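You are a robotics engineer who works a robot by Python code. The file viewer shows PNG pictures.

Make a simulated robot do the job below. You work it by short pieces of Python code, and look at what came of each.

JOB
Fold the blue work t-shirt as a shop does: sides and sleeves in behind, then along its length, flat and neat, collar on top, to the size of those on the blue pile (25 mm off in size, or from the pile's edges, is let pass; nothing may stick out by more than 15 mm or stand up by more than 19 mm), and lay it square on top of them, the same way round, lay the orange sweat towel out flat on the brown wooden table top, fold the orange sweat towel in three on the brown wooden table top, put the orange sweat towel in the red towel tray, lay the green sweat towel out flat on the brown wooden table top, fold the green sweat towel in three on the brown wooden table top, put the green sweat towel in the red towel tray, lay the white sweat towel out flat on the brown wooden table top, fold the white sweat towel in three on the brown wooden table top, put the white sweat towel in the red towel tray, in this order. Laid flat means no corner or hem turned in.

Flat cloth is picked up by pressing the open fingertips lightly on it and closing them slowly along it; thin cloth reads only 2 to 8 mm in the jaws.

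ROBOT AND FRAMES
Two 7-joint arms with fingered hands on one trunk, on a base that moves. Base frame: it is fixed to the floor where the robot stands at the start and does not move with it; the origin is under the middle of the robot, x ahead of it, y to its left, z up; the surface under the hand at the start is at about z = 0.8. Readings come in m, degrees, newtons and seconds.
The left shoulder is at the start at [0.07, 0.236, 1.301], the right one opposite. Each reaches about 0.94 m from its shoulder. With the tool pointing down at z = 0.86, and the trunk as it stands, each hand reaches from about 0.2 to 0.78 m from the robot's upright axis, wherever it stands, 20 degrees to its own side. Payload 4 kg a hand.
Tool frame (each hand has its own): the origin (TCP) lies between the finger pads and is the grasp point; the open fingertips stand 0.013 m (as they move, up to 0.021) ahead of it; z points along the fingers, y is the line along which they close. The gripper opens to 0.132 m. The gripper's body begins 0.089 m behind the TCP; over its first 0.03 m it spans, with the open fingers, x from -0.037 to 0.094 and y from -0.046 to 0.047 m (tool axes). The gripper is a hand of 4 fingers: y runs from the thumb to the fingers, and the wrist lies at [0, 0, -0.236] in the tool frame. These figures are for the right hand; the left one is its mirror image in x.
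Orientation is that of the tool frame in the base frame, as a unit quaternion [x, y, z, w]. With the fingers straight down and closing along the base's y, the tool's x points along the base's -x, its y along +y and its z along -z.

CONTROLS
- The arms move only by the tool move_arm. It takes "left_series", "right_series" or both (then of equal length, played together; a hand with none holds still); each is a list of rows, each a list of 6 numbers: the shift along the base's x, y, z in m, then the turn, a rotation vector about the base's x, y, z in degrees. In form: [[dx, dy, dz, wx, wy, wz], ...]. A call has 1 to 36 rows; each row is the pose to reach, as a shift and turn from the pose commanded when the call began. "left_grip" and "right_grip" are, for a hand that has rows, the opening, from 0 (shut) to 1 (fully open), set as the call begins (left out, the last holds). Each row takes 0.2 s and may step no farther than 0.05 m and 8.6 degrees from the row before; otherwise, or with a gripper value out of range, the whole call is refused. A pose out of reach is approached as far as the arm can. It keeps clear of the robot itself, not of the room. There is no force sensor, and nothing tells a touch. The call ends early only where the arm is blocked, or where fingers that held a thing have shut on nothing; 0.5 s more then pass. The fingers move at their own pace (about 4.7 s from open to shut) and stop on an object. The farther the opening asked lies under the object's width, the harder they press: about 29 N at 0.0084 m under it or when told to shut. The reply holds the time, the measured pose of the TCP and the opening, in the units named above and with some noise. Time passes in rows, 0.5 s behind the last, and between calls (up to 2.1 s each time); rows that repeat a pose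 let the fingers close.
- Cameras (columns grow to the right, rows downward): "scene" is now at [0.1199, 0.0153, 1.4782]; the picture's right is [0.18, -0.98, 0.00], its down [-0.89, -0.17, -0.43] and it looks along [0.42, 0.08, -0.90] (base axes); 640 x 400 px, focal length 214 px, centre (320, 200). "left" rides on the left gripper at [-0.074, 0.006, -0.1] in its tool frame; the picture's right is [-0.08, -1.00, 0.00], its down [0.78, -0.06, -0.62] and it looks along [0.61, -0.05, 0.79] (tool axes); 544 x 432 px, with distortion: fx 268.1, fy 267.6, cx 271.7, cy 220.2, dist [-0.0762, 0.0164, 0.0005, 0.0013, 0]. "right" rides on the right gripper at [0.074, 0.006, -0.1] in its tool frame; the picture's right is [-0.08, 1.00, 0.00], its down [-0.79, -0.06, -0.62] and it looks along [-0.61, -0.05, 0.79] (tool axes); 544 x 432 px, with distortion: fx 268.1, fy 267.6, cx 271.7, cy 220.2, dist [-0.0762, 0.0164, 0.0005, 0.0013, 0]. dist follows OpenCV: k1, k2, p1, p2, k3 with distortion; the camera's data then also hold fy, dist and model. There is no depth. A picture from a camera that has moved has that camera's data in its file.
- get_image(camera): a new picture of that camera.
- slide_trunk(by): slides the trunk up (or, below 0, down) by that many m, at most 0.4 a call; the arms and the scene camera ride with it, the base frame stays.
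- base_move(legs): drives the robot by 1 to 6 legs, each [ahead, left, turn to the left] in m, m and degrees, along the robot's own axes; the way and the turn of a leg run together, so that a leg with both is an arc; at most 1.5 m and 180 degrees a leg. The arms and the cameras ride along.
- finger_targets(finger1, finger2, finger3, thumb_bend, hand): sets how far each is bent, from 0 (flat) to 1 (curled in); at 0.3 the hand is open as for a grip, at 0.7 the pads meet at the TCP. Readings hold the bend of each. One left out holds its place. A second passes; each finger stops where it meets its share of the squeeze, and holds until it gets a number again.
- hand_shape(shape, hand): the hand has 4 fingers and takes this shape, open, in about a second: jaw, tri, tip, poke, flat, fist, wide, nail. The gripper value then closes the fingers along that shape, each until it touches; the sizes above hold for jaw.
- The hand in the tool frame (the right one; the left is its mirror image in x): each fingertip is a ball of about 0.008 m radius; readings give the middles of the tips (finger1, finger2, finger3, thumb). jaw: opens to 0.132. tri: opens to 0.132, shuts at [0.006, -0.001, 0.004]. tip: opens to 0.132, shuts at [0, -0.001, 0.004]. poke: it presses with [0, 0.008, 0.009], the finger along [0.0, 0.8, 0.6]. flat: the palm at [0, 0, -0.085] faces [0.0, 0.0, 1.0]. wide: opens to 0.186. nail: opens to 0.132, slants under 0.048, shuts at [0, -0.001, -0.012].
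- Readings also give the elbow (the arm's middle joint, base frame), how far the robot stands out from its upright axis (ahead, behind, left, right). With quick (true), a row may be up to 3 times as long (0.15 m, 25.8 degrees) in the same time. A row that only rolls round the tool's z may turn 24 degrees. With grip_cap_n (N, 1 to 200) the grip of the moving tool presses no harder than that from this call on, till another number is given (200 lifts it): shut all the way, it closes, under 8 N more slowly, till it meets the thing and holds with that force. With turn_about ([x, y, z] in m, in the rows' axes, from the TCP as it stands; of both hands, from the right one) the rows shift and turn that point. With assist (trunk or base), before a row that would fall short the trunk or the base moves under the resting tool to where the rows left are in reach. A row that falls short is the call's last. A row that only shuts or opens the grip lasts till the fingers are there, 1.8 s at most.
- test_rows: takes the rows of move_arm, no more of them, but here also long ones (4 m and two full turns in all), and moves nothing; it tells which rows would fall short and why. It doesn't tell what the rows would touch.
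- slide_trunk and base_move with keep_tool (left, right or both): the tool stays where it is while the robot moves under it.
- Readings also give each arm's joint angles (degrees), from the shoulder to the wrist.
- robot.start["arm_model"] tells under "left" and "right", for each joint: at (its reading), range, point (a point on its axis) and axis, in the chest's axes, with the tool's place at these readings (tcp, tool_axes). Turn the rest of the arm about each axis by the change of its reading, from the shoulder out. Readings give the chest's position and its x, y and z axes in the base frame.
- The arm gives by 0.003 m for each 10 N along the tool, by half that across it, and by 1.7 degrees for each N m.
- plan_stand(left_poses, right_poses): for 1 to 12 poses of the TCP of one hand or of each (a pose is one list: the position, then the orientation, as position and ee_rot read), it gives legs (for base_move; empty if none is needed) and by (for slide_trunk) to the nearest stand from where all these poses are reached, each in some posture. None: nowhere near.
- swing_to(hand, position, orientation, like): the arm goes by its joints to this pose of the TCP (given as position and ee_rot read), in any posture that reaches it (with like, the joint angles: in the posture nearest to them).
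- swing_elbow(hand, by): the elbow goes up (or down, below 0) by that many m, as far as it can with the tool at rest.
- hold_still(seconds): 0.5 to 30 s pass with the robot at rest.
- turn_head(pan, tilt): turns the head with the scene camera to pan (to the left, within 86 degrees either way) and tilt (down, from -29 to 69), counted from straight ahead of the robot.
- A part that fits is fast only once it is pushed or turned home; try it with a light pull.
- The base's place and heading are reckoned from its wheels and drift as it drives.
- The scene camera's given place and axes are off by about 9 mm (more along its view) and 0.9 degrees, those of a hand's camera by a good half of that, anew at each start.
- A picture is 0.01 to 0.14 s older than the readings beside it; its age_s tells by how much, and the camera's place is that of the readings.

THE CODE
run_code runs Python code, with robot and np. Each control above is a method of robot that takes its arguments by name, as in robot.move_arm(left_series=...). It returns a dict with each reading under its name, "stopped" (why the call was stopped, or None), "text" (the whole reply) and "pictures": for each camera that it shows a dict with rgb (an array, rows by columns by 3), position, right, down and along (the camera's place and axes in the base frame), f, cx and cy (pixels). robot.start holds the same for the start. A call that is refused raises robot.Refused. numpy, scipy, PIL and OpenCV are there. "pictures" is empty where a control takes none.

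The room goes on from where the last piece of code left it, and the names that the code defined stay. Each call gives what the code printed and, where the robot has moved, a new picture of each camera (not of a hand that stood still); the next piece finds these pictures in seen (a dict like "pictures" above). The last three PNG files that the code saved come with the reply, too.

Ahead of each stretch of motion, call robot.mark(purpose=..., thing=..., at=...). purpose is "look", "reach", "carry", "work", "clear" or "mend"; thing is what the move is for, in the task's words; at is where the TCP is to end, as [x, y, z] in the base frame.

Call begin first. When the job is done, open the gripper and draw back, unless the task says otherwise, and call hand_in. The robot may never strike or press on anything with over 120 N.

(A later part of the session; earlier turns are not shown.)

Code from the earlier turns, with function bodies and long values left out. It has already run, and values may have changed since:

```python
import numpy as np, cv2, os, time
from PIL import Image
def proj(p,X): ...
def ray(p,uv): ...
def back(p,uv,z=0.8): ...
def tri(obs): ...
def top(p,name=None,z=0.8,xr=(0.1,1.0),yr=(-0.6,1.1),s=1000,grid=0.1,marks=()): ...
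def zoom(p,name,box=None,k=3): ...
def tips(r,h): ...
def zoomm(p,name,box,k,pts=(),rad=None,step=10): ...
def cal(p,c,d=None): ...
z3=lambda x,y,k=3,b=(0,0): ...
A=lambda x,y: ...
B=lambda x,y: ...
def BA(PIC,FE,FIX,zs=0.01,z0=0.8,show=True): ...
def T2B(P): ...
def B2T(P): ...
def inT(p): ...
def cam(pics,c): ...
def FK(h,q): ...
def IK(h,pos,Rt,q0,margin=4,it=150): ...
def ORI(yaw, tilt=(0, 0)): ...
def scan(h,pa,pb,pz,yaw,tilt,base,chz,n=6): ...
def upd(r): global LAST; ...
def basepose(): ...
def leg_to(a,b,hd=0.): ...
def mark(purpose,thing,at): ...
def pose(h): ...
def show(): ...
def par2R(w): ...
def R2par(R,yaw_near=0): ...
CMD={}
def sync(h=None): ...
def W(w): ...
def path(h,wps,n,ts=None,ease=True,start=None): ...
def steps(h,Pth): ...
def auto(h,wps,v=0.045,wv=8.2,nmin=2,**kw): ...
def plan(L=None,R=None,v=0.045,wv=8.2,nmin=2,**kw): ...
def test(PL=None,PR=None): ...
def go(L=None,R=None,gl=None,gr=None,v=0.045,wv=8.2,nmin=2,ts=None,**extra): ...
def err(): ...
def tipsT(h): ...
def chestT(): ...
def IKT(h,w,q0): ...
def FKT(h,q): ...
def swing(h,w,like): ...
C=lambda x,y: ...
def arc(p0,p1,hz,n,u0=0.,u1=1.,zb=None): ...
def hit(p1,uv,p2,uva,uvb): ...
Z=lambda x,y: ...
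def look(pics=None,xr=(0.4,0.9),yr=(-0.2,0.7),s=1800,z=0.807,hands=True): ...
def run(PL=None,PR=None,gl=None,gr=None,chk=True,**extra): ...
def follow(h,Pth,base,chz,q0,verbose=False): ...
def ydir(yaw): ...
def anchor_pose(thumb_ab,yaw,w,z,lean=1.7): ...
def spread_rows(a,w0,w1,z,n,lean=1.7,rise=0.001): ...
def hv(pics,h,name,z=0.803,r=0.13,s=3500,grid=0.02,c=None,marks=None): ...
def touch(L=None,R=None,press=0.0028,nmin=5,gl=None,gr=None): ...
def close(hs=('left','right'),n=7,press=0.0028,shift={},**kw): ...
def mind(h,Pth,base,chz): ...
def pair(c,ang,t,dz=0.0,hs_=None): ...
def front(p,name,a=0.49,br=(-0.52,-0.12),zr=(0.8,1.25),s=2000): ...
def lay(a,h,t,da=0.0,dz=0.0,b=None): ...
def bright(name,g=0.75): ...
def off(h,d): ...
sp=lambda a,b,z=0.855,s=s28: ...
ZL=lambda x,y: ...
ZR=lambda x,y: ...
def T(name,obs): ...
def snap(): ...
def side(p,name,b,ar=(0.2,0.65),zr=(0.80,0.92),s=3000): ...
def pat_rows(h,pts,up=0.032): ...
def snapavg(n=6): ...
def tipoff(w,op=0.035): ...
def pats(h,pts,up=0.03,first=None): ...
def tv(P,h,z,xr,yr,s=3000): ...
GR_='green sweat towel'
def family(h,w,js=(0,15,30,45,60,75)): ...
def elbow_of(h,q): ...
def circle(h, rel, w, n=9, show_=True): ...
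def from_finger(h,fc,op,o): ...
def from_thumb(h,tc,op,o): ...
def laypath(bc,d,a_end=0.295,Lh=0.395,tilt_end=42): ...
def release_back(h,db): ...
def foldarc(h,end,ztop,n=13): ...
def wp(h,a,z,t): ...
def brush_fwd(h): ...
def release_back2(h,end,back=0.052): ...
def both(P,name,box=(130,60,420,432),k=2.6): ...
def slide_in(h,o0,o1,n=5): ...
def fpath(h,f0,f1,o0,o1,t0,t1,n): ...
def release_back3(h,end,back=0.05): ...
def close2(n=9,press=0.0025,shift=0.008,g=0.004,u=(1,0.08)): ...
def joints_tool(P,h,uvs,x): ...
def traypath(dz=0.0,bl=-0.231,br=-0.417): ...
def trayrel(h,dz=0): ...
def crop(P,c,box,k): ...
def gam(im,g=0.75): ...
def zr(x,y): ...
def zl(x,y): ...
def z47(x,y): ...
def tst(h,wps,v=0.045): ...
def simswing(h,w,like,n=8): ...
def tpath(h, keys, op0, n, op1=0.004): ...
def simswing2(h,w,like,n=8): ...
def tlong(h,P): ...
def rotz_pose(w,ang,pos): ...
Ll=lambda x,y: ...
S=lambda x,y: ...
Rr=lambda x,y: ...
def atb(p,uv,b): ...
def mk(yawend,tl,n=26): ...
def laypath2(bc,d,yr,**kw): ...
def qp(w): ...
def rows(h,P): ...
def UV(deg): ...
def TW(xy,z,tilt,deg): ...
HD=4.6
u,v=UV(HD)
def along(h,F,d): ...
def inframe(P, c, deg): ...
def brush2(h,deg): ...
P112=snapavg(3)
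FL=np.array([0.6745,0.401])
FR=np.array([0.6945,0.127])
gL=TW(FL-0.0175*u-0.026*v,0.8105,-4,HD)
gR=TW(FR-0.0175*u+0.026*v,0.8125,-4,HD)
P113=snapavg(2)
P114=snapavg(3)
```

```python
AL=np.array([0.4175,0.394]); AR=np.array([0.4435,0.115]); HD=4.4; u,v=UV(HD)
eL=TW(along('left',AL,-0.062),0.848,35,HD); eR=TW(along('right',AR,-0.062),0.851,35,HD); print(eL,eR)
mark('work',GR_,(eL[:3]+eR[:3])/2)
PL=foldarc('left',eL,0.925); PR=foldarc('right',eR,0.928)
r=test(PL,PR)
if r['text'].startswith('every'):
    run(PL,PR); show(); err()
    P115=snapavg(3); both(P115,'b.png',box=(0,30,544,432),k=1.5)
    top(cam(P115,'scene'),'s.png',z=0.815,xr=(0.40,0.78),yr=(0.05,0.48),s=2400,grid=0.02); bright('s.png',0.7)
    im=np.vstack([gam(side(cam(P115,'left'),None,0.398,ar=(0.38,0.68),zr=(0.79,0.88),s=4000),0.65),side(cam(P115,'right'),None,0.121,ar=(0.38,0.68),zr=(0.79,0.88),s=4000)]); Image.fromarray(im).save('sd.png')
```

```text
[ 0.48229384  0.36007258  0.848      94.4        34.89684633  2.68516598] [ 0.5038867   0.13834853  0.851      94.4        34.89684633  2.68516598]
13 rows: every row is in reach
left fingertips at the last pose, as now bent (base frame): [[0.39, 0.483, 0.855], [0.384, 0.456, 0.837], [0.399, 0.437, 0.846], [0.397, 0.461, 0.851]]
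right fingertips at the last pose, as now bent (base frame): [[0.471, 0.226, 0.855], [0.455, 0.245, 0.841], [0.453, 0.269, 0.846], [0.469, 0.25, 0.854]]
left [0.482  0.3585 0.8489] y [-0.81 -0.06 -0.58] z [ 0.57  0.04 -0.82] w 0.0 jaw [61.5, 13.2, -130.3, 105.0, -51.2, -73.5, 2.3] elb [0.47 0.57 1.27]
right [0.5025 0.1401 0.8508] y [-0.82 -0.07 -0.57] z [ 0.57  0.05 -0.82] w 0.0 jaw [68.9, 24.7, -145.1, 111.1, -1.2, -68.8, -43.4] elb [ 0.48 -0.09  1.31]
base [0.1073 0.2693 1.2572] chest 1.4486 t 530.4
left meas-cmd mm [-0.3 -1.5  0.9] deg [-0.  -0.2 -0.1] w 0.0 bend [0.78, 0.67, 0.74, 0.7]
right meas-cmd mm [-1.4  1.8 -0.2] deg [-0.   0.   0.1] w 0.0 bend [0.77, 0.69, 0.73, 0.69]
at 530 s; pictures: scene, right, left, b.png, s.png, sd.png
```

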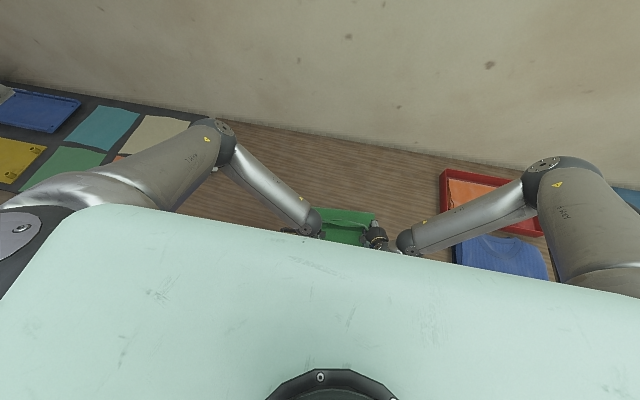

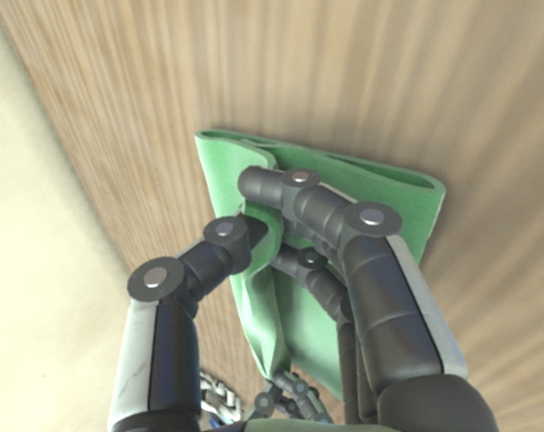

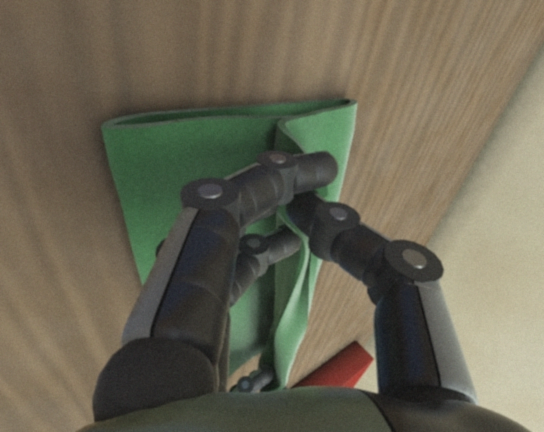

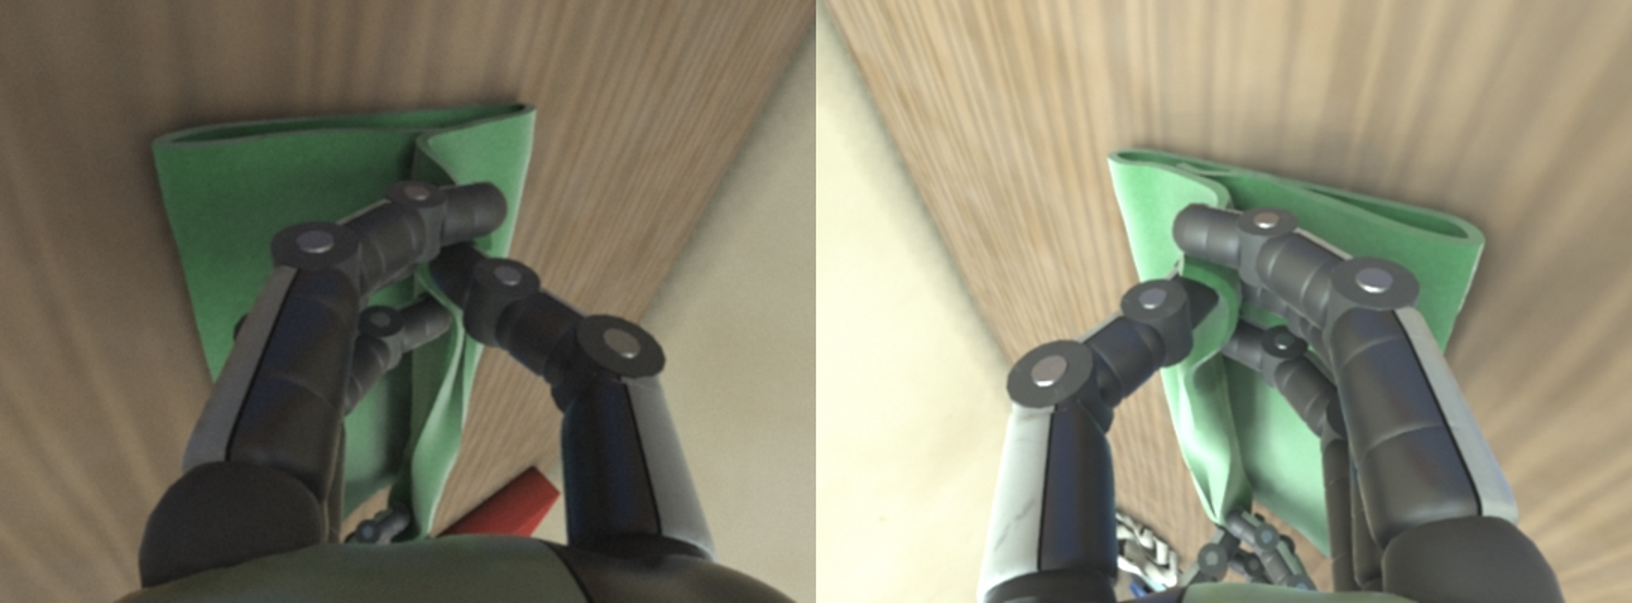

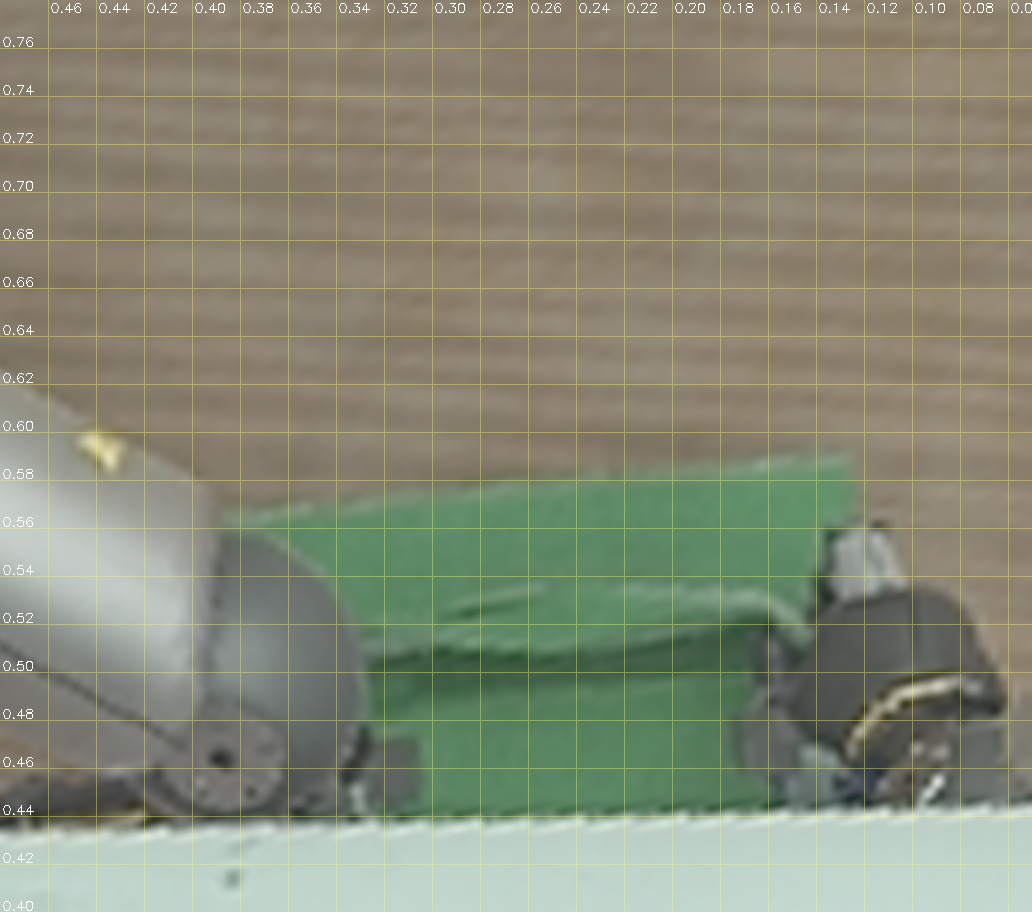

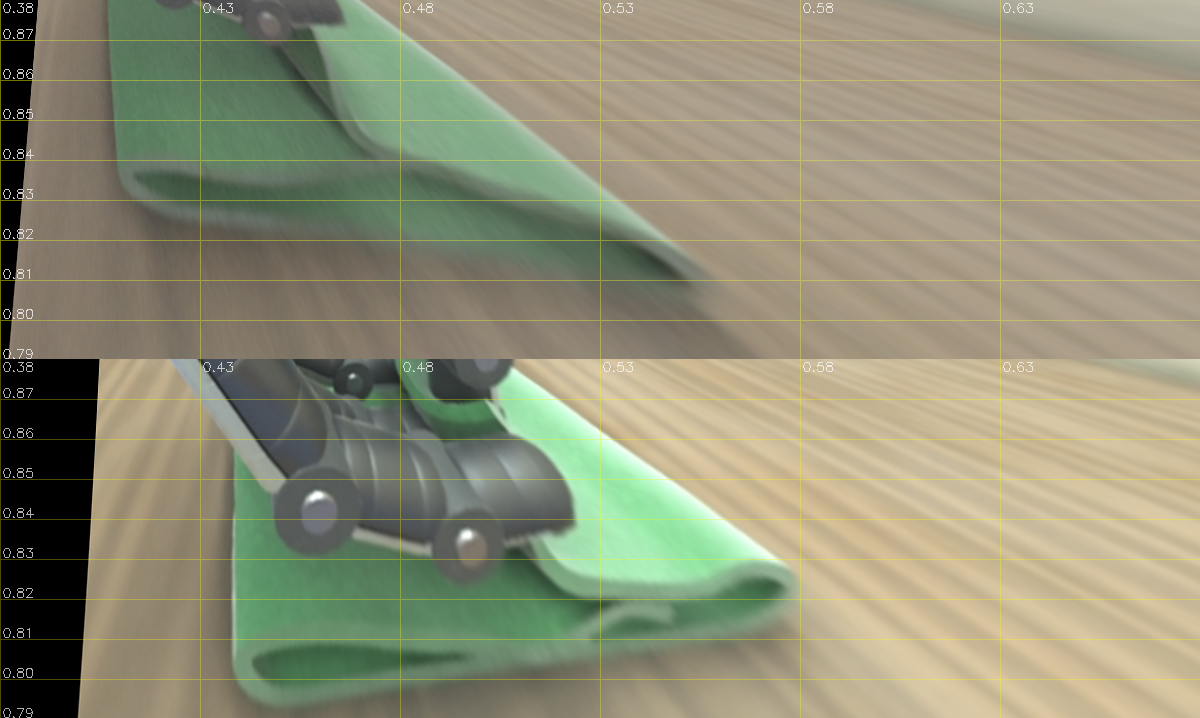

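```python
print(np.round(back(cam(P115,'left'),[(103,126),(356,101)],0.811),4),np.round(back(cam(P115,'right'),[(445,188),(196,134)],0.815),4))
eL=TW(CMD['left'][:2]-0.018*u,0.843,40,HD); eR=TW(CMD['right'][:2]-0.014*u,0.846,40,HD)
go([eL],[eR],v=0.008,nmin=4); err()
P116=snapavg(3); both(P116,'b.png',box=(0,30,544,432),k=1.5)
print(np.round(np.array(release_back3('left',CMD['left']+W([-0.04,0,0.06,0,-30]))),3))
```

```text
[[0.4121 0.3897 0.811 ]
 [0.5578 0.3974 0.811 ]] [[0.4393 0.114  0.815 ]
 [0.5914 0.1288 0.815 ]]
left meas-cmd mm [-1.  -2.1  0.3] deg [-0.1 -0.1 -0.3] w 0.0 bend [0.78, 0.67, 0.74, 0.7]
right meas-cmd mm [-1.7  1.6 -0.5] deg [0.2 0.2 0.1] w 0.0 bend [0.77, 0.69, 0.74, 0.69]
[[ 0.467  0.359  0.844 94.4   39.882  3.069]
 [ 0.469  0.359  0.845 94.4   37.882  3.069]
 [ 0.466  0.359  0.845 94.4   34.882  3.069]
 [ 0.456  0.359  0.844 94.4   30.882  3.069]
 [ 0.442  0.359  0.843 94.4   26.882  3.069]
 [ 0.427  0.359  0.842 94.4   22.882  3.069]
 [ 0.414  0.359  0.846 94.4   19.882  3.069]
 [ 0.413  0.359  0.859 94.4   18.183  3.069]
 [ 0.413  0.359  0.877 94.4   15.442  3.069]
 [ 0.418  0.359  0.893 94.4   12.33   3.069]
 [ 0.424  0.359  0.903 94.4    9.882  3.069]]
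at 532 s; pictures: scene, right, left, b.png
```

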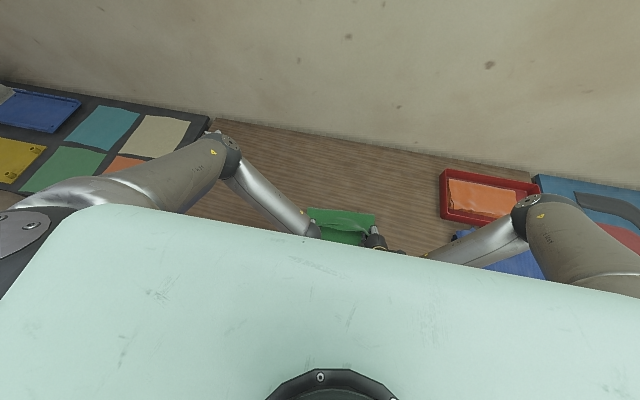

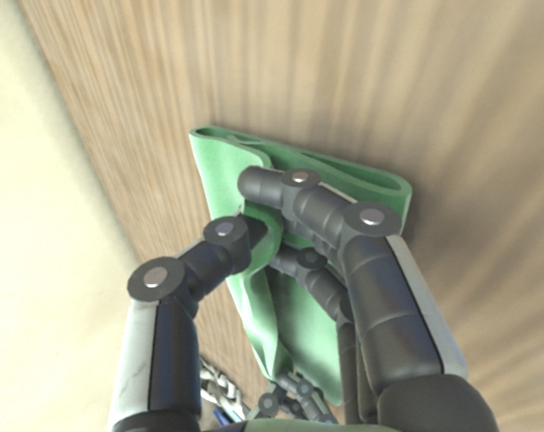

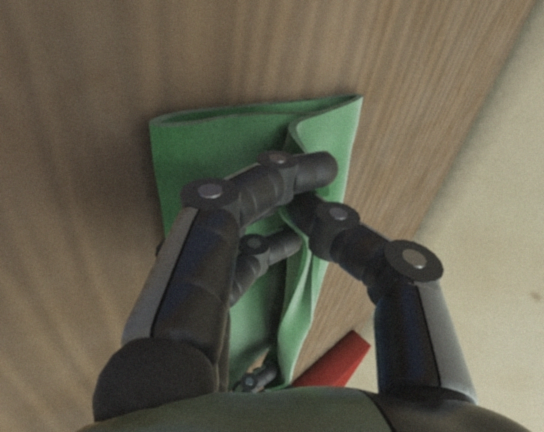

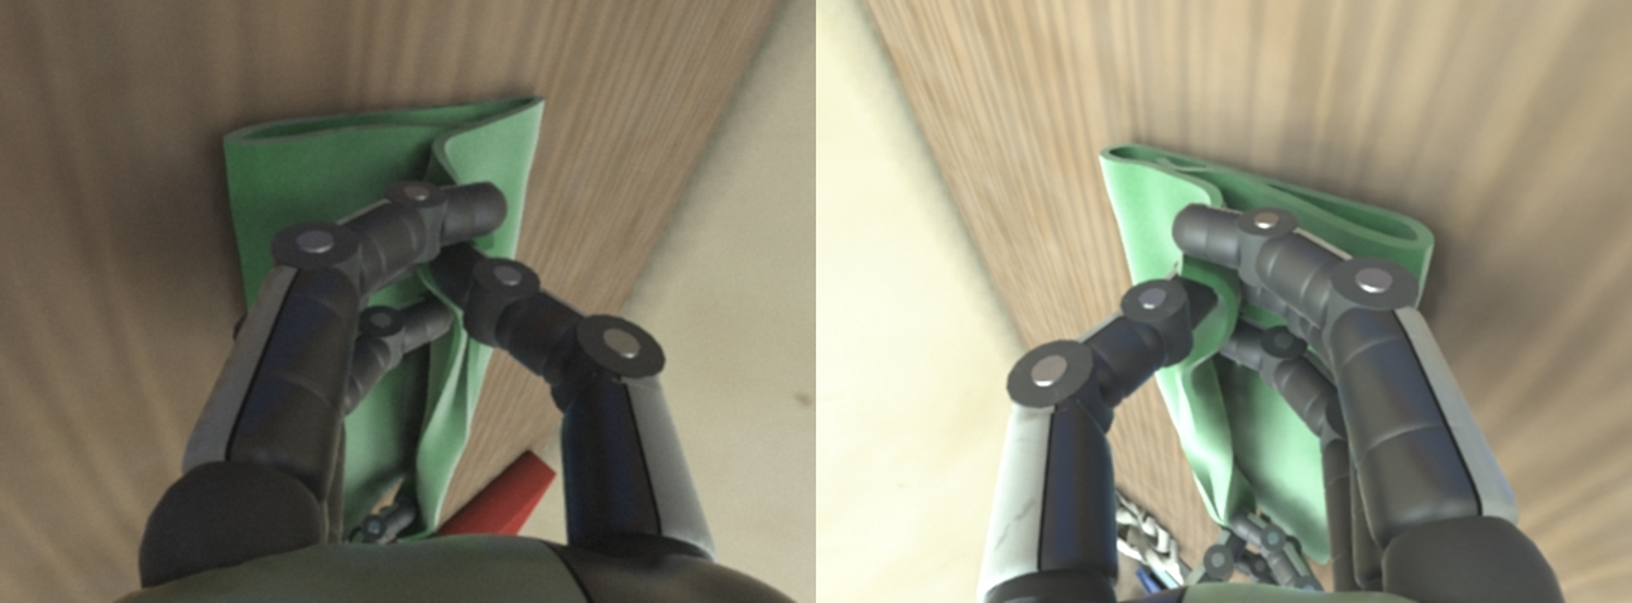

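```python
A=back(cam(P116,'left'),[(149,121),(362,96)],0.811); B=back(cam(P116,'right'),[(411,190),(190,131)],0.818)
print(np.round(A,4),np.round(B,4),np.linalg.norm(A[1]-A[0]),np.linalg.norm(B[1]-B[0]))
def rel3(h,end,deg):
    c=CMD[h].copy(); e=inframe([W(end)],c,-deg)[0]
    c0=c.copy(); P=release_back3(h,e); return inframe(P,c,deg)
eL=TW(np.array([0.425,0.347]),0.89,11,HD); eR=TW(np.array([0.44,0.161]),0.893,11,HD)
PL=rel3('left',eL,HD); PR=rel3('right',eR,HD); print(np.round(PL[[0,6,-1]],3),steps('left',PL))
mark('clear',GR_,(eL[:3]+eR[:3])/2)
run(PL,PR,gl=0.044,gr=0.044); show()
P117=snapavg(4); both(P117,'b.png',box=(0,30,544,432),k=1.5)
top(cam(P117,'scene'),'s.png',z=0.818,xr=(0.40,0.78),yr=(0.05,0.48),s=2400,grid=0.02); bright('s.png',0.7)
```

```text
[[0.4117 0.392  0.811 ]
 [0.5502 0.3988 0.811 ]] [[0.4384 0.1115 0.818 ]
 [0.585  0.1267 0.818 ]] 0.13871102890114995 0.14739060141826435
[[ 0.467  0.359  0.844 94.4   39.882  3.069]
 [ 0.414  0.355  0.846 94.4   19.941  1.534]
 [ 0.425  0.347  0.89  94.4   10.968  0.844]] (np.float64(0.0150332963783729), np.float64(4.00000000000001))
left [0.4246 0.3475 0.8895] y [-0.98 -0.07 -0.19] z [ 0.19  0.02 -0.98] w 0.0451 jaw [62.6, 19.6, -113.7, 114.1, -71.8, -47.8, 8.0] elb [0.47 0.6  1.28]
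right [0.4403 0.1622 0.8929] y [-0.98 -0.07 -0.19] z [ 0.19  0.01 -0.98] w 0.0451 jaw [35.7, 34.1, -78.8, 115.7, -83.3, -59.1, -21.3] elb [ 0.37 -0.13  1.2 ]
base [0.1073 0.2693 1.2572] chest 1.4478 t 535.0
at 535 s; pictures: scene, right, left, b.png, s.png
```

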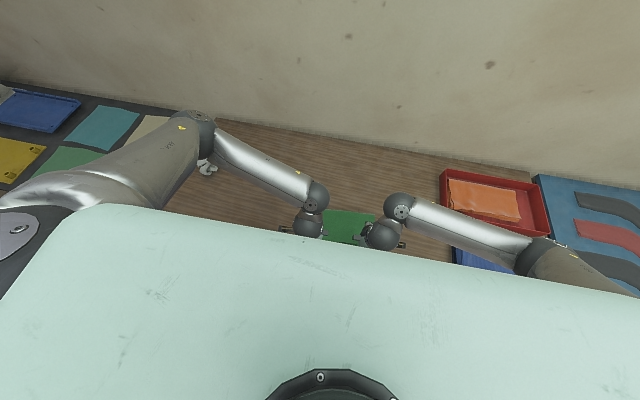

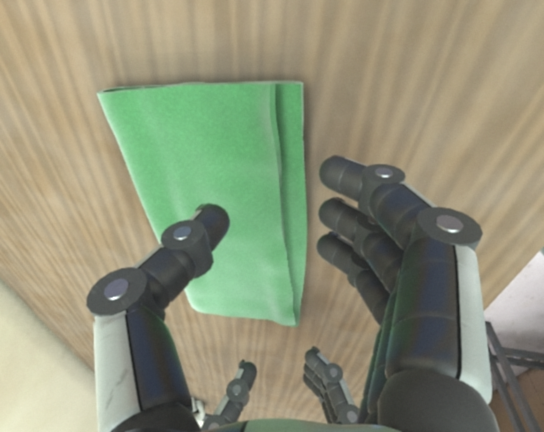

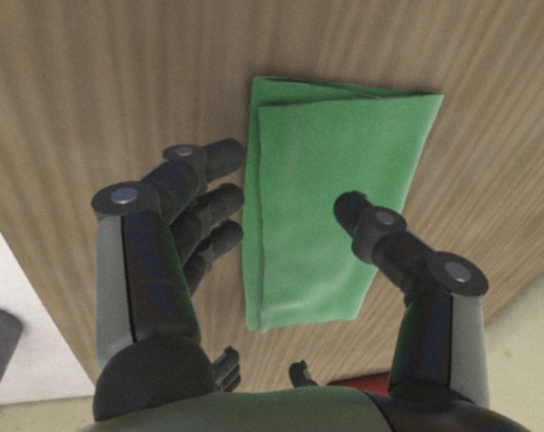

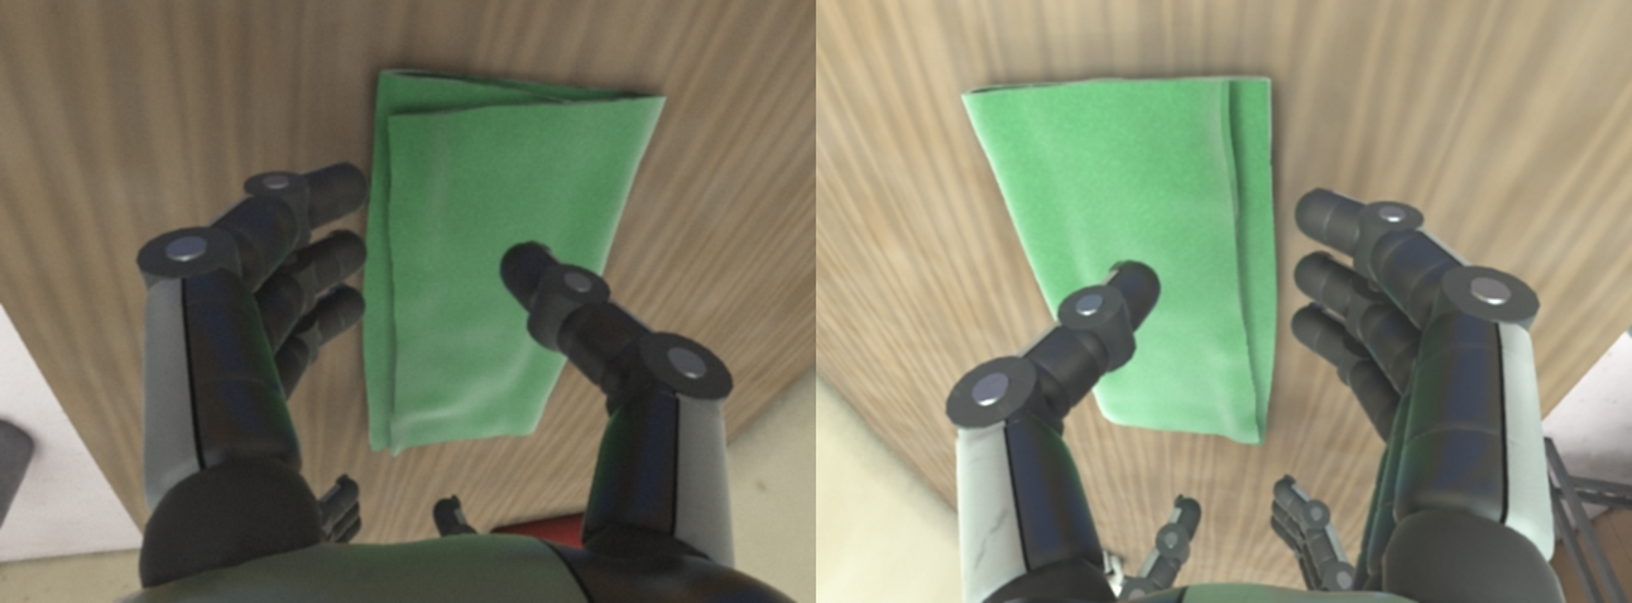

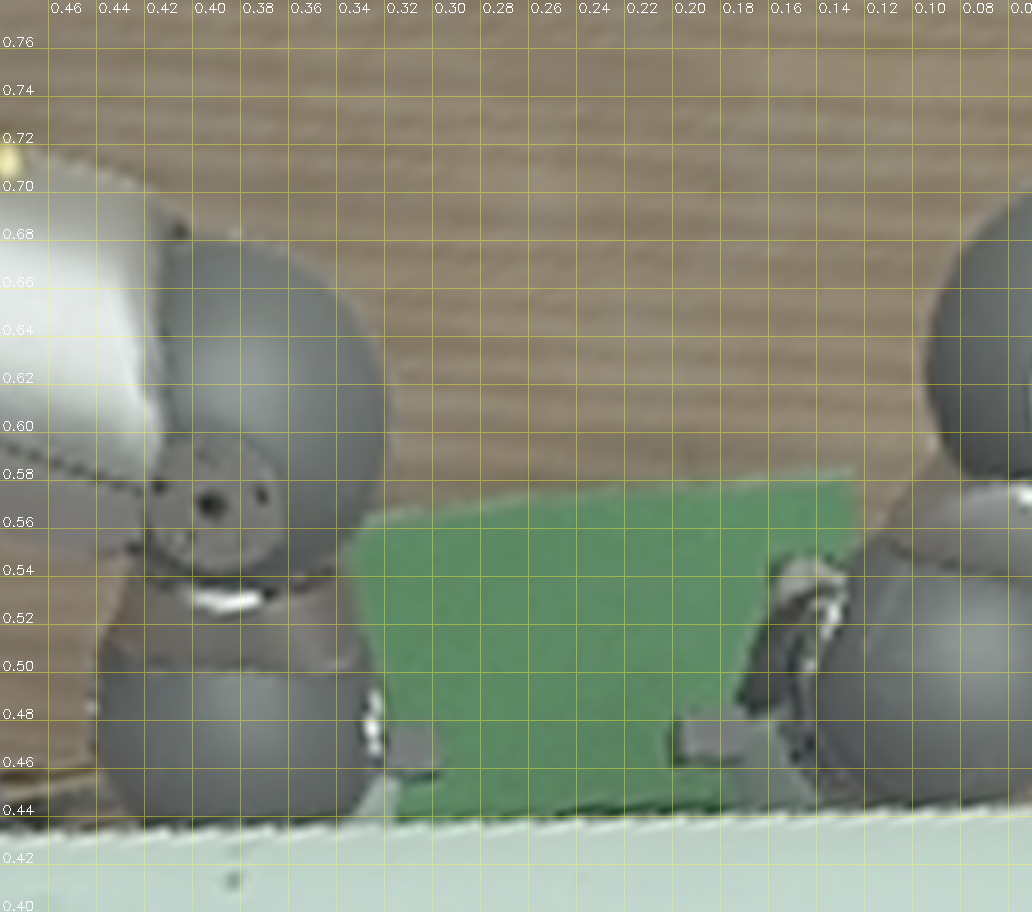

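```python
Image.fromarray(np.hstack([tv(P117,'left',0.811,(0.38,0.60),(0.22,0.42)),tv(P117,'right',0.815,(0.38,0.60),(0.09,0.29))])).save('t2.png')
print(np.round(back(cam(P117,'left'),[(253,77),(248,130),(244,200)],0.810),4),np.round(back(cam(P117,'right'),[(303,82),(304,130),(307,190)],0.814),4))
```

```text
[[0.4122 0.3889 0.81  ]
 [0.4127 0.355  0.81  ]
 [0.4154 0.2969 0.81  ]] [[0.4362 0.1138 0.814 ]
 [0.4332 0.1435 0.814 ]
 [0.4269 0.1899 0.814 ]]
at 535 s; pictures: t.png, t2.png
```

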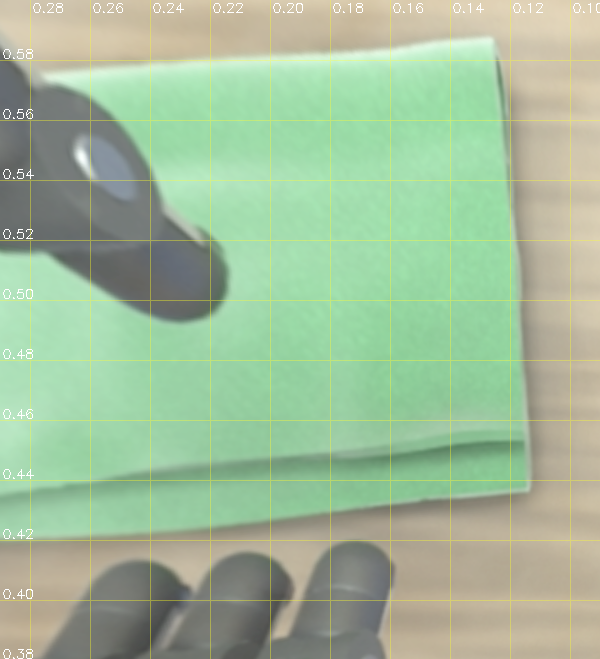

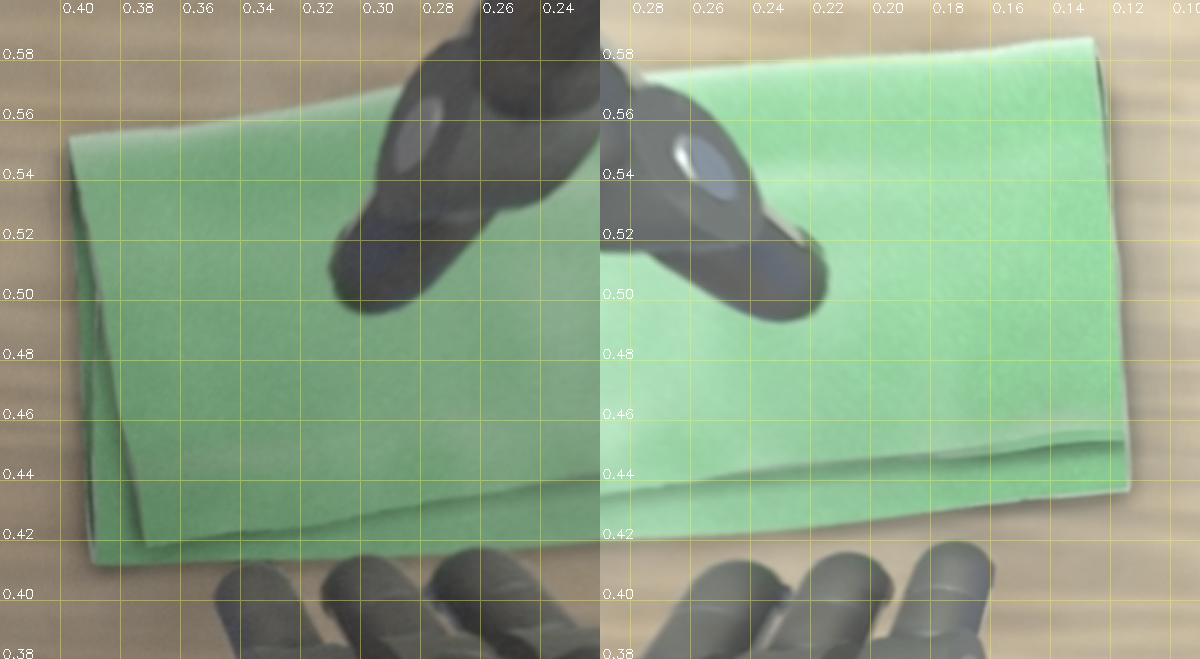

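```python
t=np.radians(HD); oo=[90+HD,11*np.cos(t),11*np.sin(t)]
gL=from_finger('left',(0.401,0.340,0.8035),0.044,oo); gR=from_finger('right',(0.4195,0.156,0.8068),0.044,oo)
mark('reach',GR_,(gL[:3]+gR[:3])/2)
go([gL+W([0,0,0.014]),gL],[gR+W([0,0,0.014]),gR],v=0.022,nmin=5,ts=[0.62,1]); err()
P118=snapavg(2); both(P118,'l.png')
```

```text
left meas-cmd mm [-1.4  0.5  2.3] deg [ 0.1  0.2 -0.1] w 0.0444 bend [0.58, 0.58, 0.58, 0.56]
right meas-cmd mm [-0.5  0.3  2. ] deg [-0.2  0.2 -0.1] w 0.0451 bend [0.57, 0.57, 0.57, 0.56]
at 537 s; pictures: scene, right, left, l.png
```

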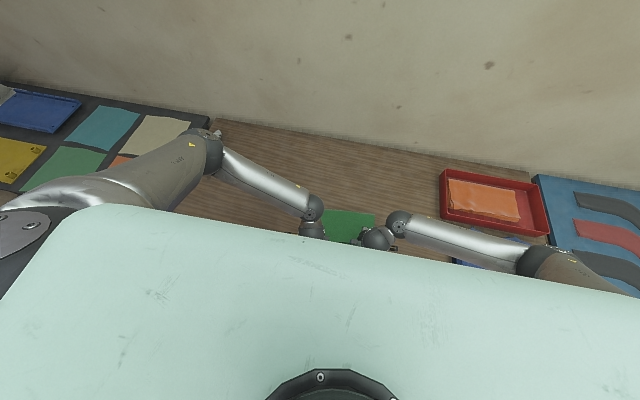

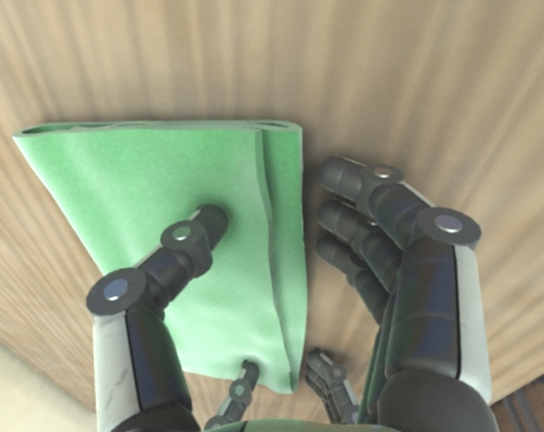

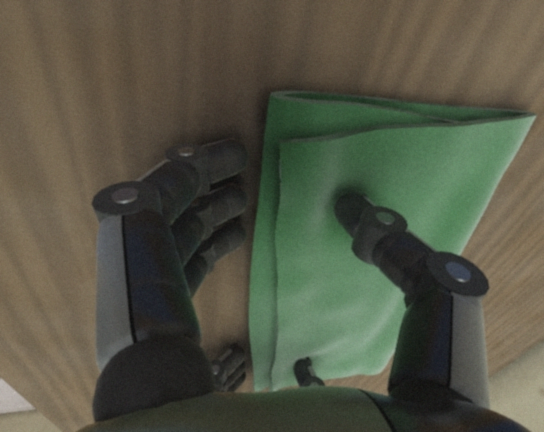

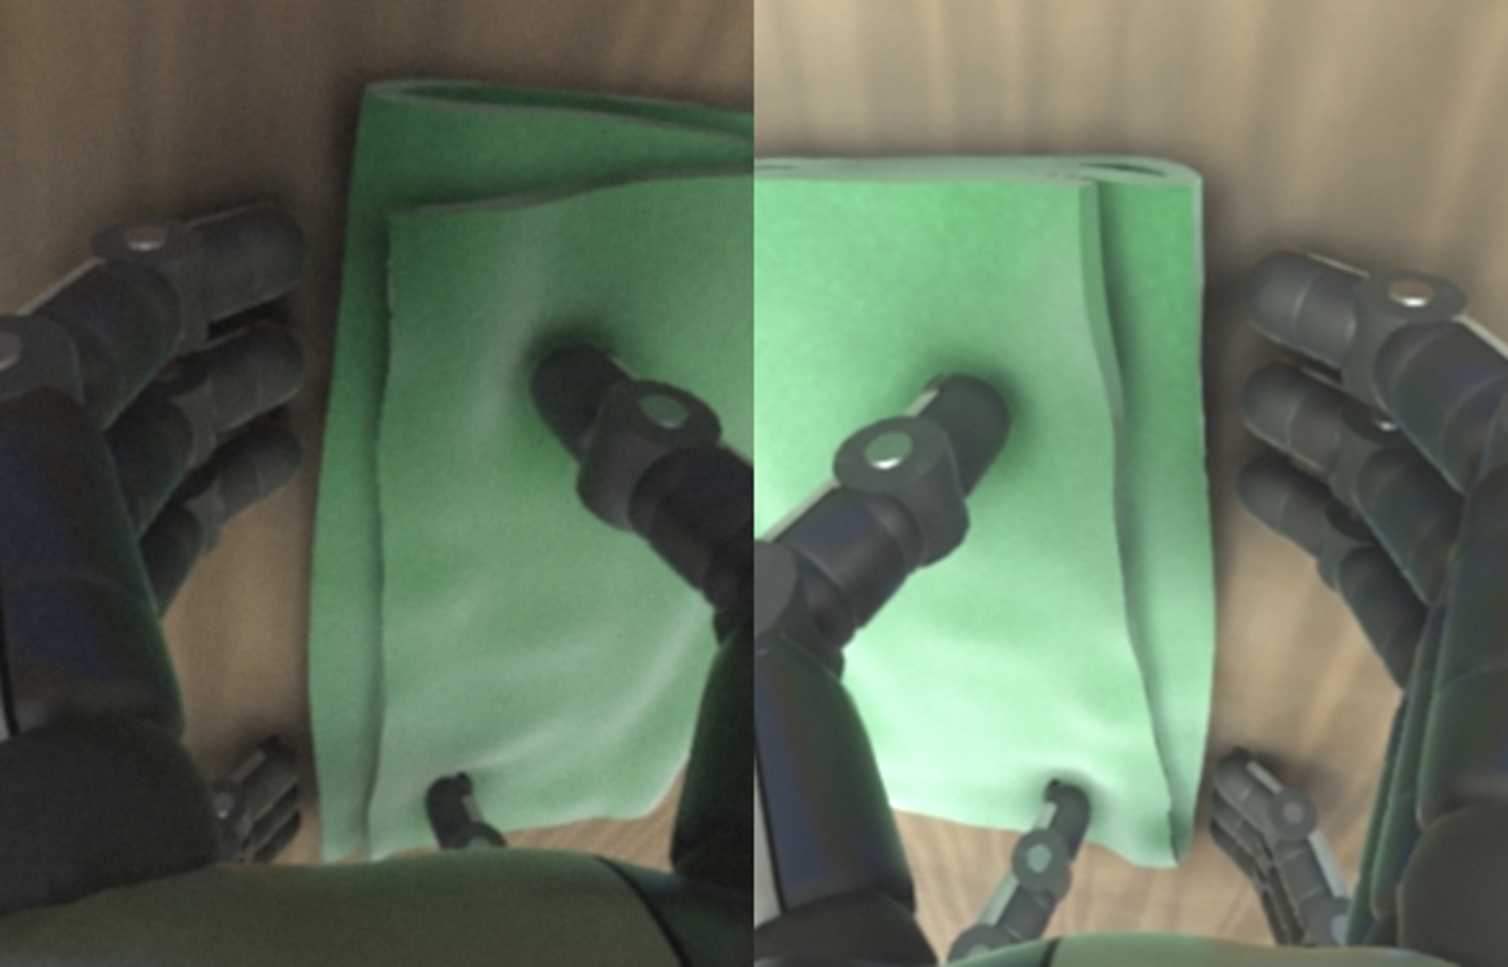

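```python
close2()
P119=snapavg(2); both(P119,'l.png')
```

```text
left meas-cmd mm [ 1.6 -0.4  2.1] deg [ 0.1 -0.3  0. ] w 0.0143 bend [0.72, 0.69, 0.71, 0.65]
right meas-cmd mm [1.3 2.1 2.4] deg [ 0.  -0.2 -0.1] w 0.0109 bend [0.71, 0.68, 0.72, 0.66]
at 539 s; pictures: scene, right, left, l.png
```

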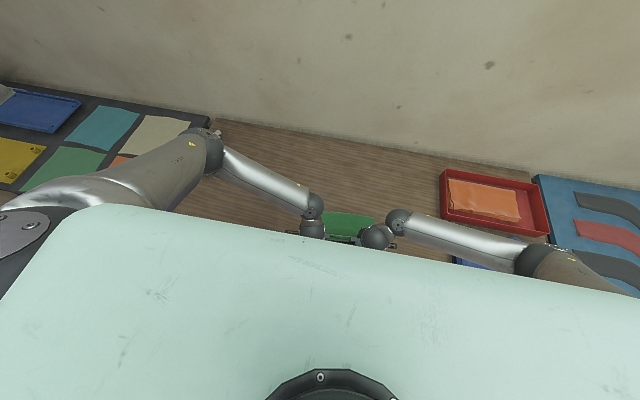

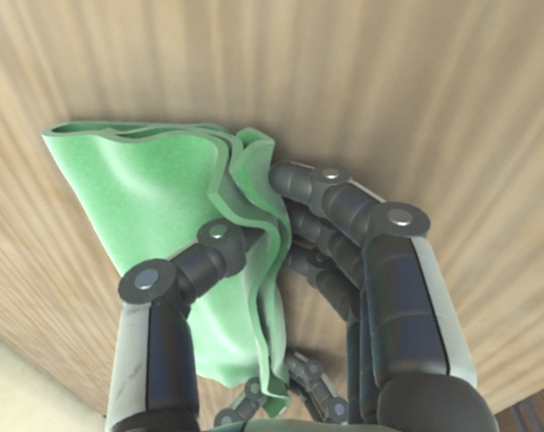

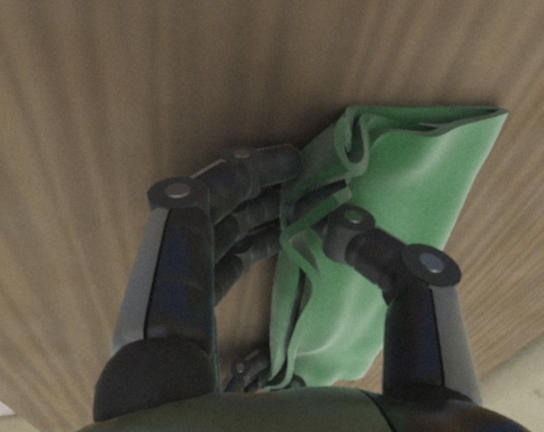

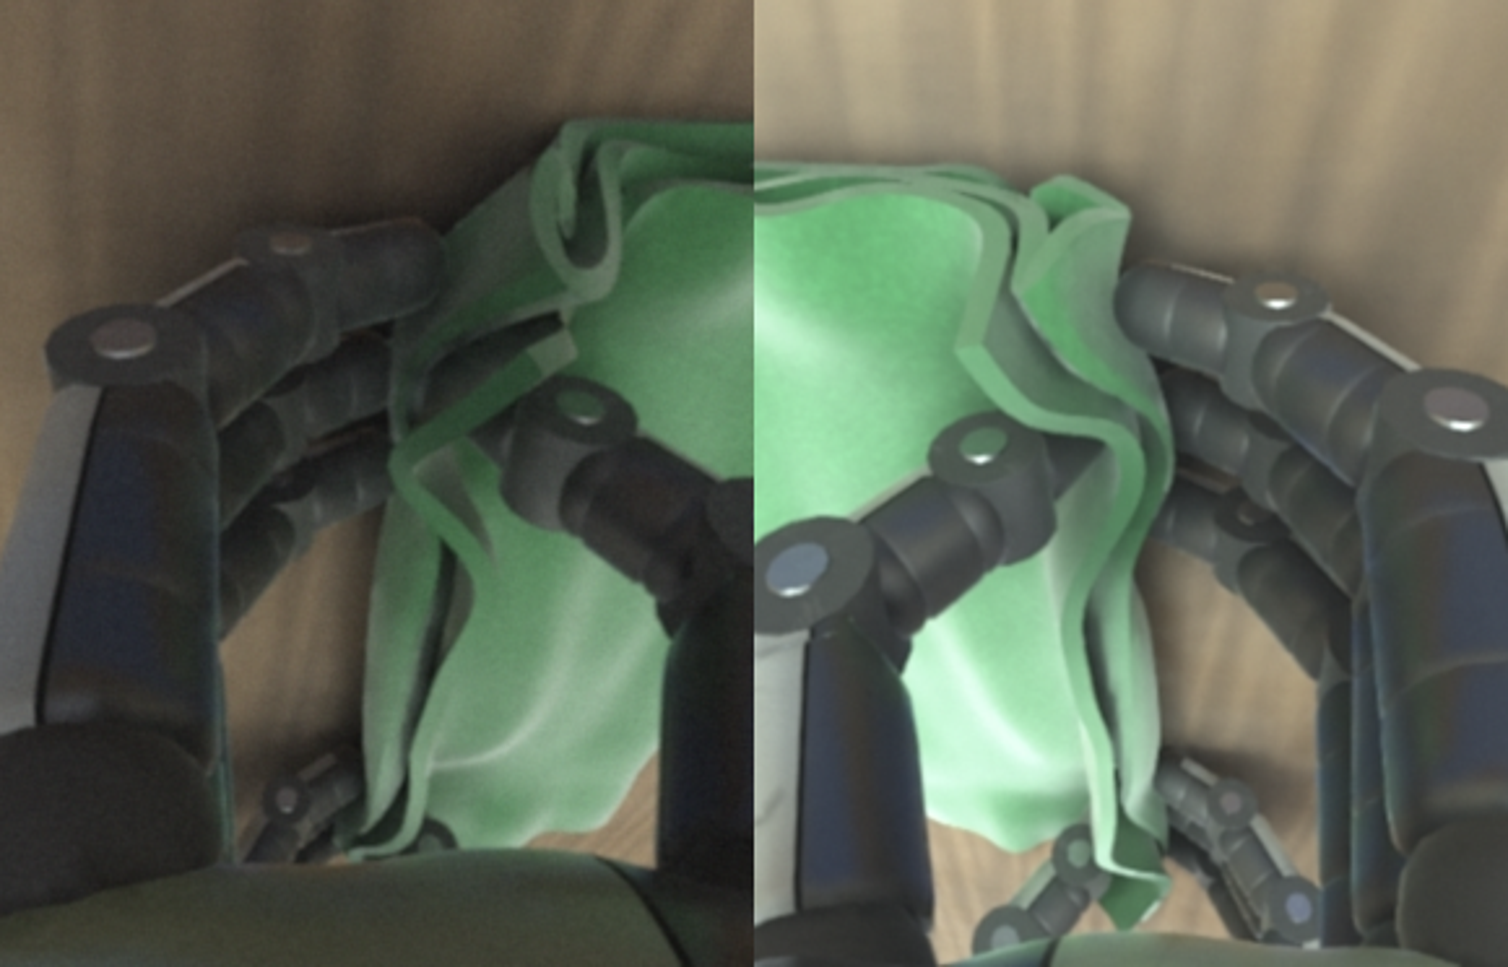

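```python
cl,cr=CMD['left'].copy(),CMD['right'].copy(); d=np.linalg.norm(cl[:2]-cr[:2]); print(d)
bc=0.262
wL=[cl+W([0.012,0,0.04,0,6]),[0.50,0.5*(cl[1]+bc+d/2),0.94,92,28,1],[0.575,bc+d/2,1.03,90,40,0]]
wR=[cr+W([0.012,0,0.04,0,6]),[0.507,0.5*(cr[1]+bc-d/2),0.943,92,28,1],[0.575,bc-d/2,1.033,90,40,0]]
mark('carry',GR_,[0.715,-0.324,0.875])
go(wL,wR,v=0.035); show(); err()
P120=snapavg(2); both(P120,'b.png',box=(0,30,544,432),k=1.5)
Image.fromarray(gam(crop(P120,'scene',(280,130,440,250),7),0.6)).save('s.png')
```

```text
0.18492768857042474
left [0.5754 0.3543 1.0307] y [-0.77 -0.   -0.64] z [ 0.64 -0.   -0.77] w 0.0112 jaw [92.8, 7.8, -128.8, 123.7, -75.2, -54.6, 30.6] elb [0.52 0.54 1.45]
right [0.5743 0.1701 1.0323] y [-0.77 -0.   -0.64] z [ 0.64 -0.   -0.77] w 0.0063 jaw [13.6, 28.9, -41.7, 127.3, -66.0, -89.1, -64.0] elb [ 0.29 -0.11  1.15]
base [0.1073 0.2693 1.2572] chest 1.4477 t 542.0
left meas-cmd mm [ 0.4 -0.2  0.7] deg [-0.1  0.1 -0. ] w 0.0112 bend [0.72, 0.69, 0.72, 0.66]
right meas-cmd mm [-0.7  0.6 -0.7] deg [-0.2  0.  -0.1] w 0.0063 bend [0.71, 0.68, 0.71, 0.67]
at 545 s; pictures: scene, right, left, b.png, s.png
```

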